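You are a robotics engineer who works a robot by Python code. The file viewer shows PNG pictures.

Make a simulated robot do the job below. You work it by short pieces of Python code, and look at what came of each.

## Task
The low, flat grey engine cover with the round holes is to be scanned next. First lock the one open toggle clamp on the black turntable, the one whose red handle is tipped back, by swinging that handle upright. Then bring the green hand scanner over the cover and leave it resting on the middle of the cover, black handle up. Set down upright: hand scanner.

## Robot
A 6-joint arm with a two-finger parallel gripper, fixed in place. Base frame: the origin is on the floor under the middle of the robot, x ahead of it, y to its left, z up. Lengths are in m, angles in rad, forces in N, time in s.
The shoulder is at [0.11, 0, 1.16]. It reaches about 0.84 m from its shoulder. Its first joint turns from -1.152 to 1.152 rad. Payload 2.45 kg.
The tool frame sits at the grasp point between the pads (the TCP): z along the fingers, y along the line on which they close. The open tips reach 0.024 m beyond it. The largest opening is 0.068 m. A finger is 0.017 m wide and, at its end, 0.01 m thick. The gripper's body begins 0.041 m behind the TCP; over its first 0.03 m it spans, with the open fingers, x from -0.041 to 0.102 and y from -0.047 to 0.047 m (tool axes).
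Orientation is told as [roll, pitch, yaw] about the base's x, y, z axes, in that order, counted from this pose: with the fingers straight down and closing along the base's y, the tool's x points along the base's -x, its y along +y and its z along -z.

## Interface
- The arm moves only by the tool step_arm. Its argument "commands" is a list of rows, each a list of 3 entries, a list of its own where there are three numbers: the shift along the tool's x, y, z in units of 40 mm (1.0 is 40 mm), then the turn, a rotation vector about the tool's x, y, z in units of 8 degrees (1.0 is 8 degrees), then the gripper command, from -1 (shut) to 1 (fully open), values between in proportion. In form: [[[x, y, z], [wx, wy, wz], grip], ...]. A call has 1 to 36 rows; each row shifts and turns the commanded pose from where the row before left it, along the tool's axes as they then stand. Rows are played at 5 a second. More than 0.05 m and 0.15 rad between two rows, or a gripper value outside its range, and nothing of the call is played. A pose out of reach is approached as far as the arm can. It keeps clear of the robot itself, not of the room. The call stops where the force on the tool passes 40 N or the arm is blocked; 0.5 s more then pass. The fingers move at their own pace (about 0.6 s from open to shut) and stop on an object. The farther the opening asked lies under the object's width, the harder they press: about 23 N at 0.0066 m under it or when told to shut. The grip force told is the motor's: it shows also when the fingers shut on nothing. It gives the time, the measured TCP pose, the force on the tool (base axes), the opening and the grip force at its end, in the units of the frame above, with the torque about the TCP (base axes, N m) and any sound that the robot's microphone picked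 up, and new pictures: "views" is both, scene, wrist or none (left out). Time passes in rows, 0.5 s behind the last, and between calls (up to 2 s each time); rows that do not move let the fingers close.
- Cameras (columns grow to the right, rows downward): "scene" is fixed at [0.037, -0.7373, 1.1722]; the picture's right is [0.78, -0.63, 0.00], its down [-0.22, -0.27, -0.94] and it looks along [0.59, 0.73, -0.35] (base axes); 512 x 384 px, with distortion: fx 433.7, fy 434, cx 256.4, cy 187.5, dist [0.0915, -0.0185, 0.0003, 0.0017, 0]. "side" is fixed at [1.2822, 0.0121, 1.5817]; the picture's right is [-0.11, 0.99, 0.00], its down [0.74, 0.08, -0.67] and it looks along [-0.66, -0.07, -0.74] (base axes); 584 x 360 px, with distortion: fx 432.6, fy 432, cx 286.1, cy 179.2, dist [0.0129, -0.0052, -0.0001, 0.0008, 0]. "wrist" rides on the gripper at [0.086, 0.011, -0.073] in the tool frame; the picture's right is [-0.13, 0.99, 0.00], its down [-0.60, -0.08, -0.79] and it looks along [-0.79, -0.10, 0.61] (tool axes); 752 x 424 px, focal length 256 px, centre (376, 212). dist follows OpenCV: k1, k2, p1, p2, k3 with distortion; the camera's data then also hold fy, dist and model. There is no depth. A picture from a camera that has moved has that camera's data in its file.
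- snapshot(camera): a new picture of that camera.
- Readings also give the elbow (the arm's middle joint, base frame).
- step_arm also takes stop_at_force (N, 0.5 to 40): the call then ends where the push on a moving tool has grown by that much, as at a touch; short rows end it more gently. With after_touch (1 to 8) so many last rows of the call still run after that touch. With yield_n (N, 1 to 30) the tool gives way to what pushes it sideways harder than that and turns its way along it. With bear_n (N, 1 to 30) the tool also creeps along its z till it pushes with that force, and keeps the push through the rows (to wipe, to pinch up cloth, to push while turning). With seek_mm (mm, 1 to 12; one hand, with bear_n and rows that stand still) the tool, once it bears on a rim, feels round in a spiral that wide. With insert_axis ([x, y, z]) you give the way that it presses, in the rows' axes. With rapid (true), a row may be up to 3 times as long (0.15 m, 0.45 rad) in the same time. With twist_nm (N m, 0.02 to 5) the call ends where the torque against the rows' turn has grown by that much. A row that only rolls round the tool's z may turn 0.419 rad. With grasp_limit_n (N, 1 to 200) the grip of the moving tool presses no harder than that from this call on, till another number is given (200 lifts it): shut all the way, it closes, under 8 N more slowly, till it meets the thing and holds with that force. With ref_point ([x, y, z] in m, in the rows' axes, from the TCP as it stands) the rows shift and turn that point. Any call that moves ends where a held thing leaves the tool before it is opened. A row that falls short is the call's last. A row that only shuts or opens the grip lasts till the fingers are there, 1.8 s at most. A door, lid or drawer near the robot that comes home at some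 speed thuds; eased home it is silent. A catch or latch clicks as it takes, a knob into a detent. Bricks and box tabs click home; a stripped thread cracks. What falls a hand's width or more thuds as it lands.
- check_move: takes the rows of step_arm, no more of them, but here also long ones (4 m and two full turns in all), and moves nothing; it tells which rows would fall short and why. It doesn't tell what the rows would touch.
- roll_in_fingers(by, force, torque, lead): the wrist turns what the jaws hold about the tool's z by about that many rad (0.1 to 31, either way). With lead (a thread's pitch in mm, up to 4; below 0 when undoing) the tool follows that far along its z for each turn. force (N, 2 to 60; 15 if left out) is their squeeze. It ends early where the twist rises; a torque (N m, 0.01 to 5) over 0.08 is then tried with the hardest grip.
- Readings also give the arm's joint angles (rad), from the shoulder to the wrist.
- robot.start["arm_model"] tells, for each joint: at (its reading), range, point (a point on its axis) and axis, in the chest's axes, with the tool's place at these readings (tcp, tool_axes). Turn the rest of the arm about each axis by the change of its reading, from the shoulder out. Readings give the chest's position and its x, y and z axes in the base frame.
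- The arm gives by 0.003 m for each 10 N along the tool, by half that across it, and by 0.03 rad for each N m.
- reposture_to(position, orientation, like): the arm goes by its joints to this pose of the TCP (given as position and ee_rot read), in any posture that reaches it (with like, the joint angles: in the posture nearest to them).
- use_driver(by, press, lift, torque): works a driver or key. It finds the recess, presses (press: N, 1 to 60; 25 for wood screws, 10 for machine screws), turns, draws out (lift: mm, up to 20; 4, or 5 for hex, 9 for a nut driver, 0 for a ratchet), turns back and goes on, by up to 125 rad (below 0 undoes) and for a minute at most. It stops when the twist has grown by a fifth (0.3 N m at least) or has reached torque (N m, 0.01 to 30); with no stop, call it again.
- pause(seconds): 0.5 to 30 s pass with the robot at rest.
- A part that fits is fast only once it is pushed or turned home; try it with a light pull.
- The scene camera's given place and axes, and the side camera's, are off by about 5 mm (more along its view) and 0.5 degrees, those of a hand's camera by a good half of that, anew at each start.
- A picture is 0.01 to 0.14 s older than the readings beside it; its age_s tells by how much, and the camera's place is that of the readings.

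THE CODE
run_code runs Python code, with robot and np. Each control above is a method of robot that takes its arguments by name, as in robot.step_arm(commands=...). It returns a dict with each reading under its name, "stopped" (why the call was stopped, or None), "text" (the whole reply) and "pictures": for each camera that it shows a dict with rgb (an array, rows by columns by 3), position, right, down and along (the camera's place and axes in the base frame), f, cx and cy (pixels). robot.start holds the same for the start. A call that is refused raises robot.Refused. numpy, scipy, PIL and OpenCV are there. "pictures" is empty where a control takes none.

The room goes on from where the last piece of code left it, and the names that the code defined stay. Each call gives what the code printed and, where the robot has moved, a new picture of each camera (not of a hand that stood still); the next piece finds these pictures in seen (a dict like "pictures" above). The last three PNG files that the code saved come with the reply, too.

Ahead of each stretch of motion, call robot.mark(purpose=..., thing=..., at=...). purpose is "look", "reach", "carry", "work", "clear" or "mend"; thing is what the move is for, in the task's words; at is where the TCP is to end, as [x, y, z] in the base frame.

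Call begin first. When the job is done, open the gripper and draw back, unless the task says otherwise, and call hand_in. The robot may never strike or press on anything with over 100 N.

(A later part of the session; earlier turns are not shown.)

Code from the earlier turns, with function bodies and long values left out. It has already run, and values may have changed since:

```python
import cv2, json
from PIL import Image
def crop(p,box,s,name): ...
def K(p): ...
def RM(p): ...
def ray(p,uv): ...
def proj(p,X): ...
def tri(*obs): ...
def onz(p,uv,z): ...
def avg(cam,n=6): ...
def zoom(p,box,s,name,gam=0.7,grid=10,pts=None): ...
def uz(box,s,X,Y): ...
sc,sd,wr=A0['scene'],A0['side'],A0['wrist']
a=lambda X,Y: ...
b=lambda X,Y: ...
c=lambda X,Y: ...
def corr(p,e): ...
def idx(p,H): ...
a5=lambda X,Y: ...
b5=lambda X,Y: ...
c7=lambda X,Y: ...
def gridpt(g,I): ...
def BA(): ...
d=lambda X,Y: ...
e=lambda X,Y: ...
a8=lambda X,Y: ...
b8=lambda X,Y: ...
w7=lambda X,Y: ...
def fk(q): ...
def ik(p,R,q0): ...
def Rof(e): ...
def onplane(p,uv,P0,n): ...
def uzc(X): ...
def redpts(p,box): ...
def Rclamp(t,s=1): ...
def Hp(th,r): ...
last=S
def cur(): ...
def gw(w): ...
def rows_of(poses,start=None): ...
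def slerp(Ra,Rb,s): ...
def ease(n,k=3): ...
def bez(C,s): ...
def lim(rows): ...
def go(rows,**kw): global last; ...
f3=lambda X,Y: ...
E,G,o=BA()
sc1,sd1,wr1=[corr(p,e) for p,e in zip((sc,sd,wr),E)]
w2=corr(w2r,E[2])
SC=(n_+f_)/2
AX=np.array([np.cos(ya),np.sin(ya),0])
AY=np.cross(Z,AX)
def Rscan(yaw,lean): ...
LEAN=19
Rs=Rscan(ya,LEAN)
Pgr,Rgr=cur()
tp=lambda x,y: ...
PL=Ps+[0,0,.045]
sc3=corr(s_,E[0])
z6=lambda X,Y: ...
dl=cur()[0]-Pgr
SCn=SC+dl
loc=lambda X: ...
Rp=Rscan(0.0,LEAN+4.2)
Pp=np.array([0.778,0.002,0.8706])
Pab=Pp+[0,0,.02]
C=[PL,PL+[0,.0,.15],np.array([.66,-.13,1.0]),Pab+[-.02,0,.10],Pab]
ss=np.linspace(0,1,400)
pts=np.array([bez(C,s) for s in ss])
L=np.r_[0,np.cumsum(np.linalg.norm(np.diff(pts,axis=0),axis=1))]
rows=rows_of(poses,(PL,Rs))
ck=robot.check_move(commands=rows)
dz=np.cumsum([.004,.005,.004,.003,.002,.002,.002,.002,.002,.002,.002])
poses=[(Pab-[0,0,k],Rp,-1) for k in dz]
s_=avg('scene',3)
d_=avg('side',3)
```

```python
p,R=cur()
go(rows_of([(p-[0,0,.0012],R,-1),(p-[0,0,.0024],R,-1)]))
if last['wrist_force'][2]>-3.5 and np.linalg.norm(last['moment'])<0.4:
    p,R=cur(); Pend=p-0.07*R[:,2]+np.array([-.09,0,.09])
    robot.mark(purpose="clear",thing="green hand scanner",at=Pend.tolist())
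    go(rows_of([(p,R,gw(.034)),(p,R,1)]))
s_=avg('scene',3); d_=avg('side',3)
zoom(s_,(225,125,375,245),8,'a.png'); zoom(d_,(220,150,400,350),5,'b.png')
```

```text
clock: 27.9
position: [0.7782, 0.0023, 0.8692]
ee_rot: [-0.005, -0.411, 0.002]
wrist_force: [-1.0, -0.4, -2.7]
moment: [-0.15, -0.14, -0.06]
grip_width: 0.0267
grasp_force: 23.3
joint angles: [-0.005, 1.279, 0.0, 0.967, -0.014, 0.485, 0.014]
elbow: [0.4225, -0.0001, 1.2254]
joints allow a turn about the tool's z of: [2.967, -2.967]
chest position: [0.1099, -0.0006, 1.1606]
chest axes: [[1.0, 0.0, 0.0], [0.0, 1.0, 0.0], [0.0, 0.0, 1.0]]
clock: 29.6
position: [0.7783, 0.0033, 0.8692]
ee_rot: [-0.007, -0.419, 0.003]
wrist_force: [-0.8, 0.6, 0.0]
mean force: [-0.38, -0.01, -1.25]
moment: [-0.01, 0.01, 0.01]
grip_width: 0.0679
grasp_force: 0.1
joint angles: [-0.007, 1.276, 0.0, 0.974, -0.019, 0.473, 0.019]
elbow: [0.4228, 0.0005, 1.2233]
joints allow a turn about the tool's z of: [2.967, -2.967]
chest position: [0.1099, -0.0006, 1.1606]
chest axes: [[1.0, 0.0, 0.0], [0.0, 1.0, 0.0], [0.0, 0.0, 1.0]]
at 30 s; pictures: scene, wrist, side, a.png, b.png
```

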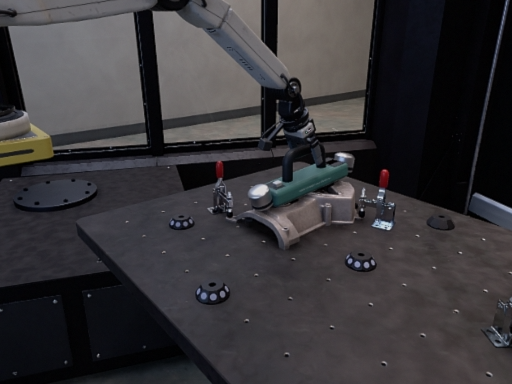

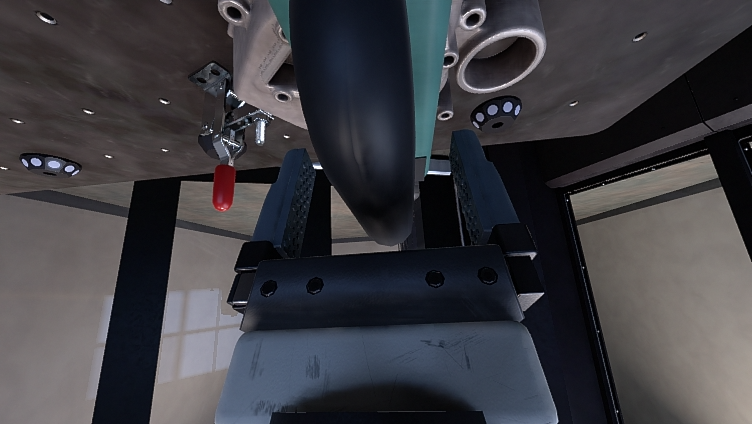

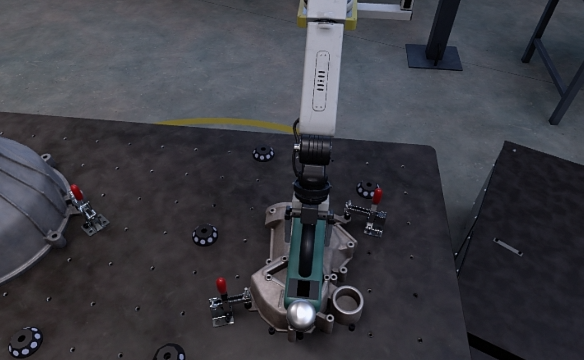

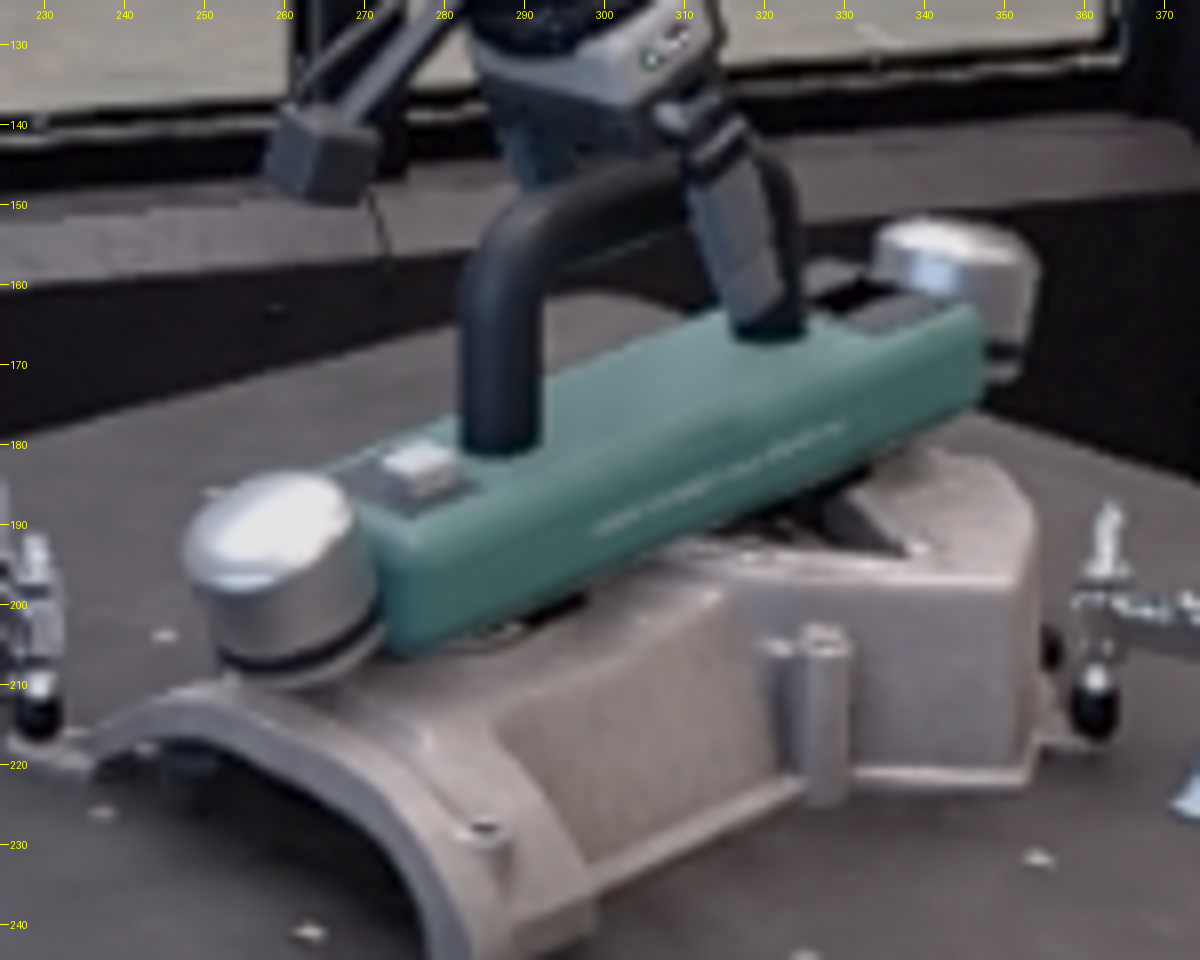

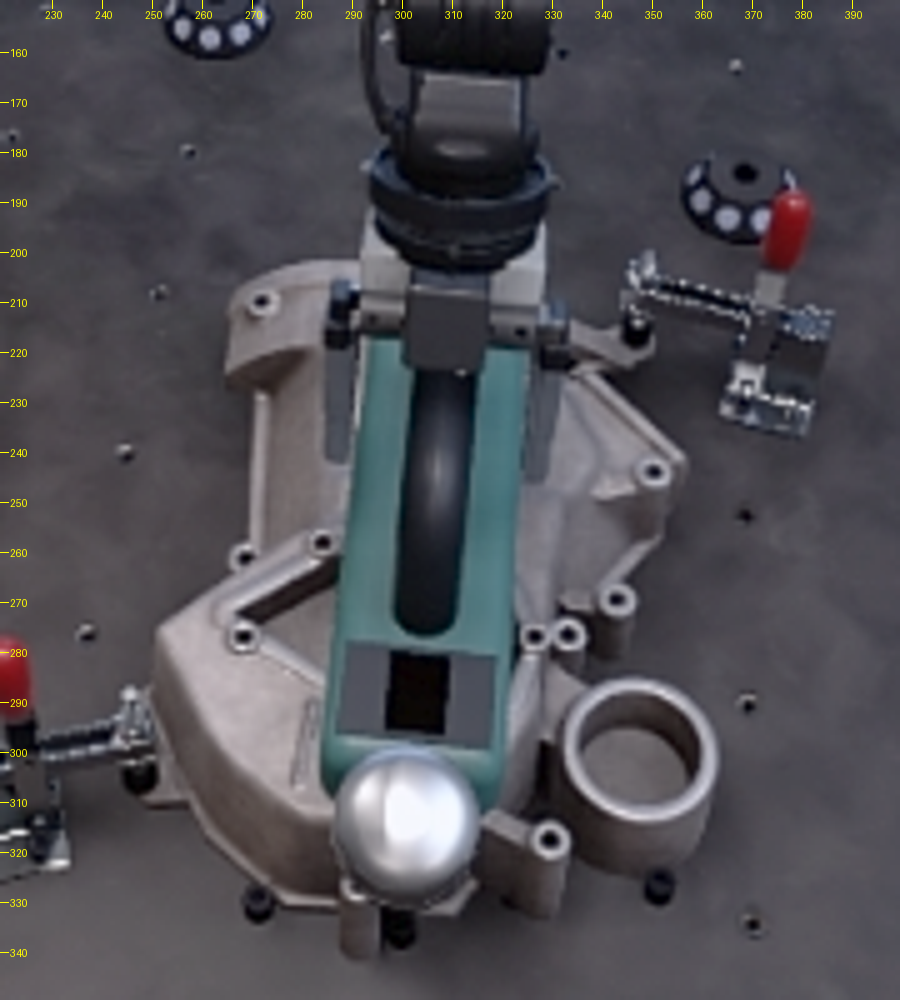

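```python
s_rel,d_rel=s_,d_
p,R=cur(); C=[p,p-0.11*R[:,2],Pend]
rows=rows_of([(bez(C,s),R,1) for s in ease(8,2.5)]); print(lim(rows))
go(rows)
s_=avg('scene',3); d_=avg('side',3)
zoom(s_,(195,125,405,260),6,'a.png'); zoom(d_,(200,160,400,350),5,'b.png')
df=np.abs(d_['rgb'].astype(int)-sd['rgb']).max(2); Image.fromarray(np.clip(df*4,0,255).astype(np.uint8)).resize((1168,720)).save('c.png')
g=lambda q,bx:q['rgb'][bx[1]:bx[3],bx[0]:bx[2]].mean(2).astype(np.float32)
print(cv2.phaseCorrelate(g(d_rel,(285,275,322,330)),g(d_,(285,275,322,330))),cv2.phaseCorrelate(g(s_rel,(246,178,290,212)),g(s_,(246,178,290,212))))
scf,sdf=corr(s_,E[0]),corr(d_,E[1])
X=tri((scf,redpts(scf,(205,150,235,185)).mean(0)),(sdf,redpts(sdf,(365,180,390,210)).mean(0))); print(X,uzc(X[0]))
```

```text
(np.float64(0.035801817612905025), np.float64(0.0))
clock: 31.5
position: [0.6607, 0.0016, 1.0205]
ee_rot: [-0.001, -0.404, 0.002]
wrist_force: [-1.0, -1.0, -0.1]
moment: [0.0, -0.04, 0.05]
grip_width: 0.0679
grasp_force: 0.0
joint angles: [-0.003, 0.637, 0.0, 1.688, -0.007, 0.414, 0.01]
elbow: [0.3228, 0.0016, 1.3976]
joints allow a turn about the tool's z of: [2.967, -2.967]
chest position: [0.1099, -0.0006, 1.1606]
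chest axes: [[1.0, 0.0, 0.0], [0.0, 1.0, 0.0], [0.0, 0.0, 1.0]]
((-0.007212434301411719, 0.03720366607117498), 1.0019906149804592) ((0.5405299922683078, -0.02442819142684627), 0.9956317004598217)
(array([0.6216, 0.1512, 0.8152]), [[-0.3, -0.2], [-0.3, 0.3]]) [ 0.0109 -0.0008  0.8152]
at 32 s; pictures: scene, wrist, side, a.png, b.png, c.png
```

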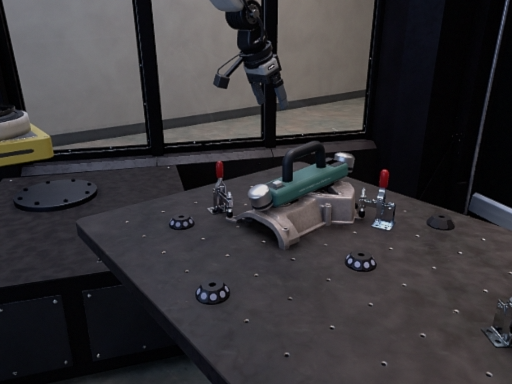

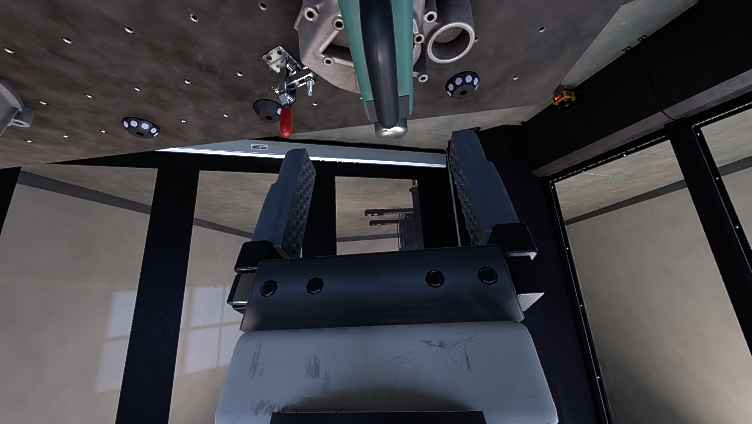

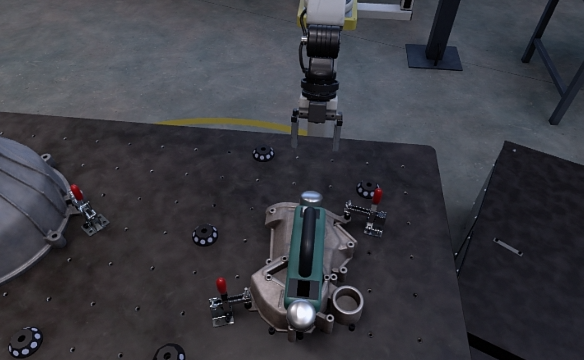

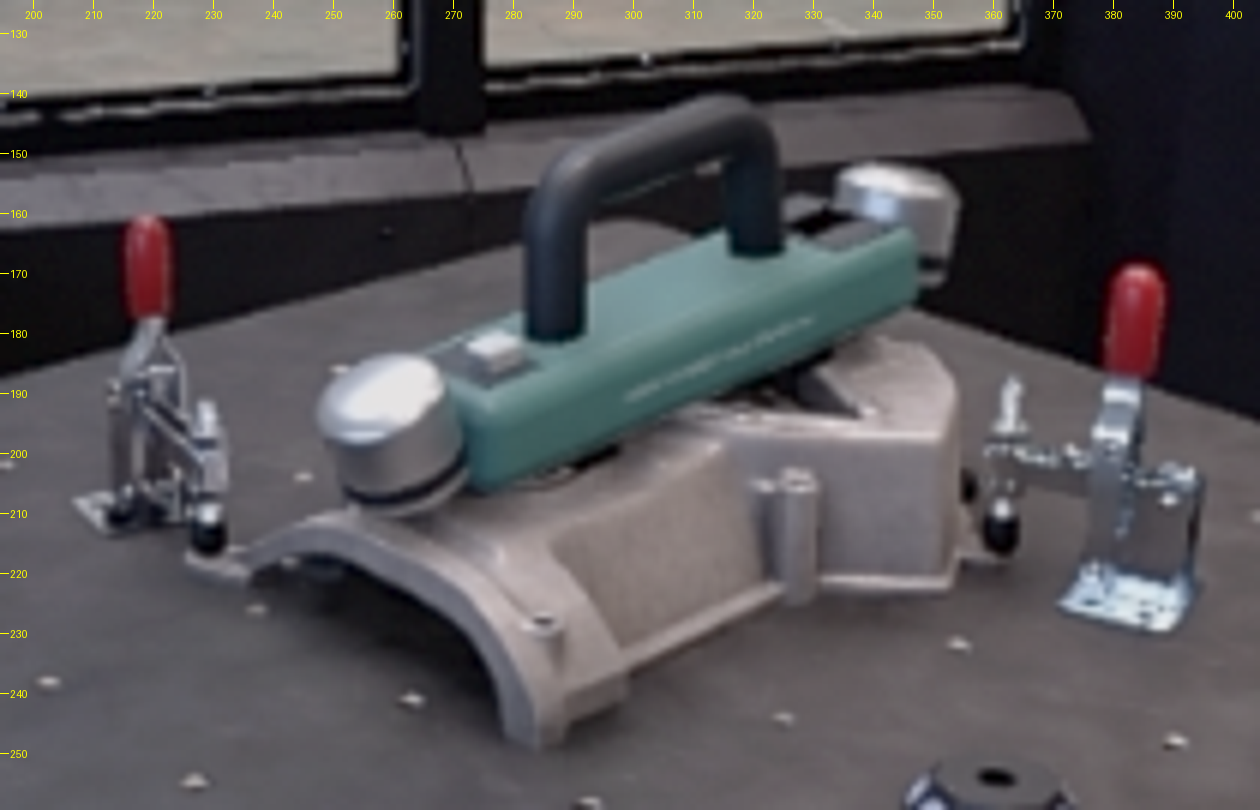

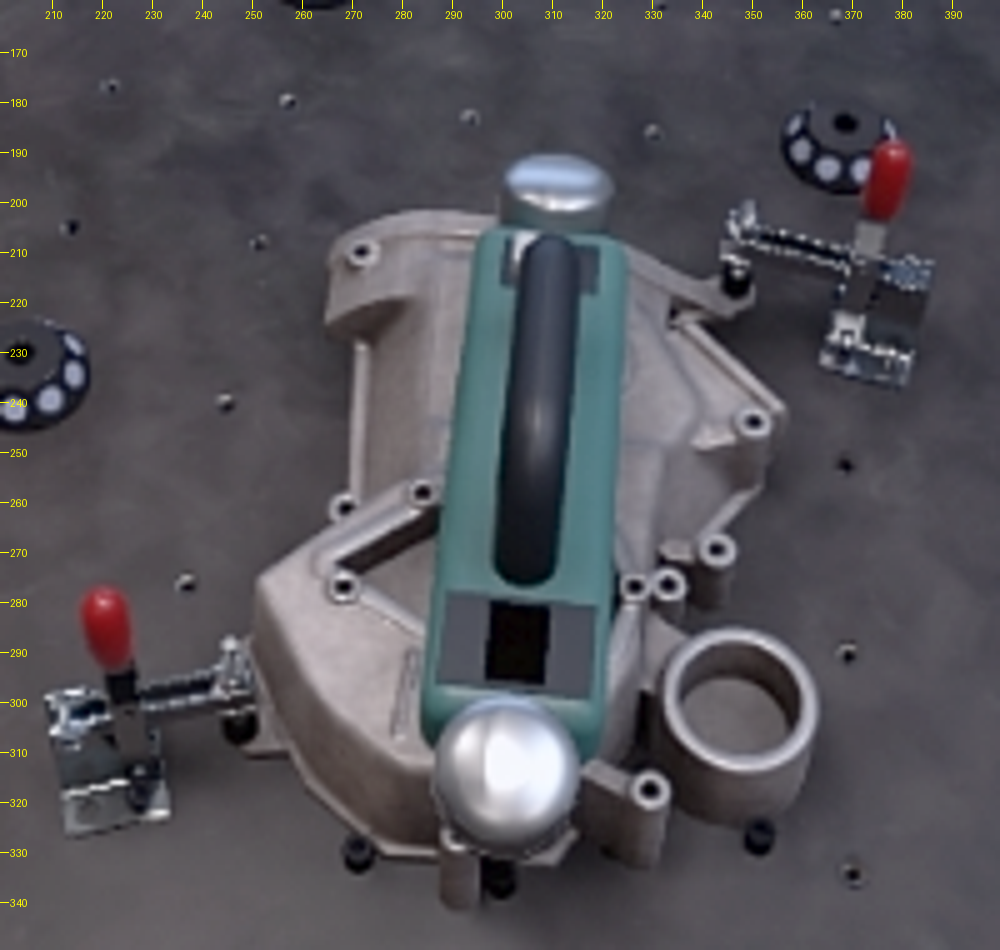

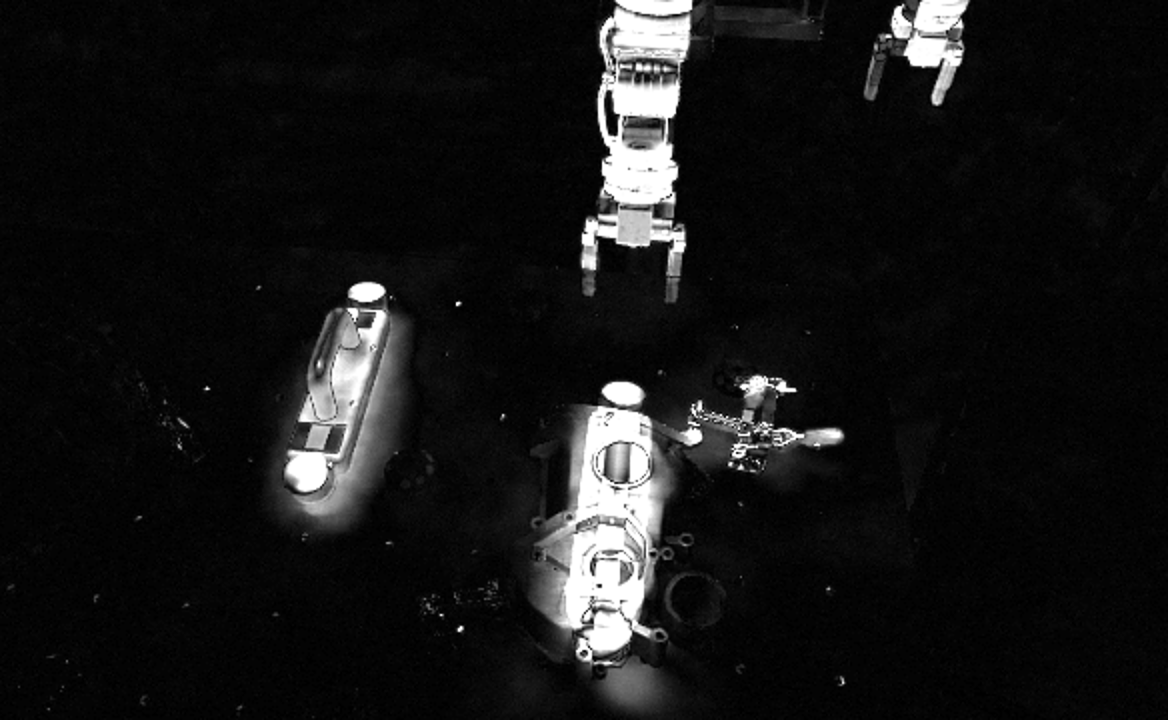

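Request:
hand_in()

```text
Handed in.
```

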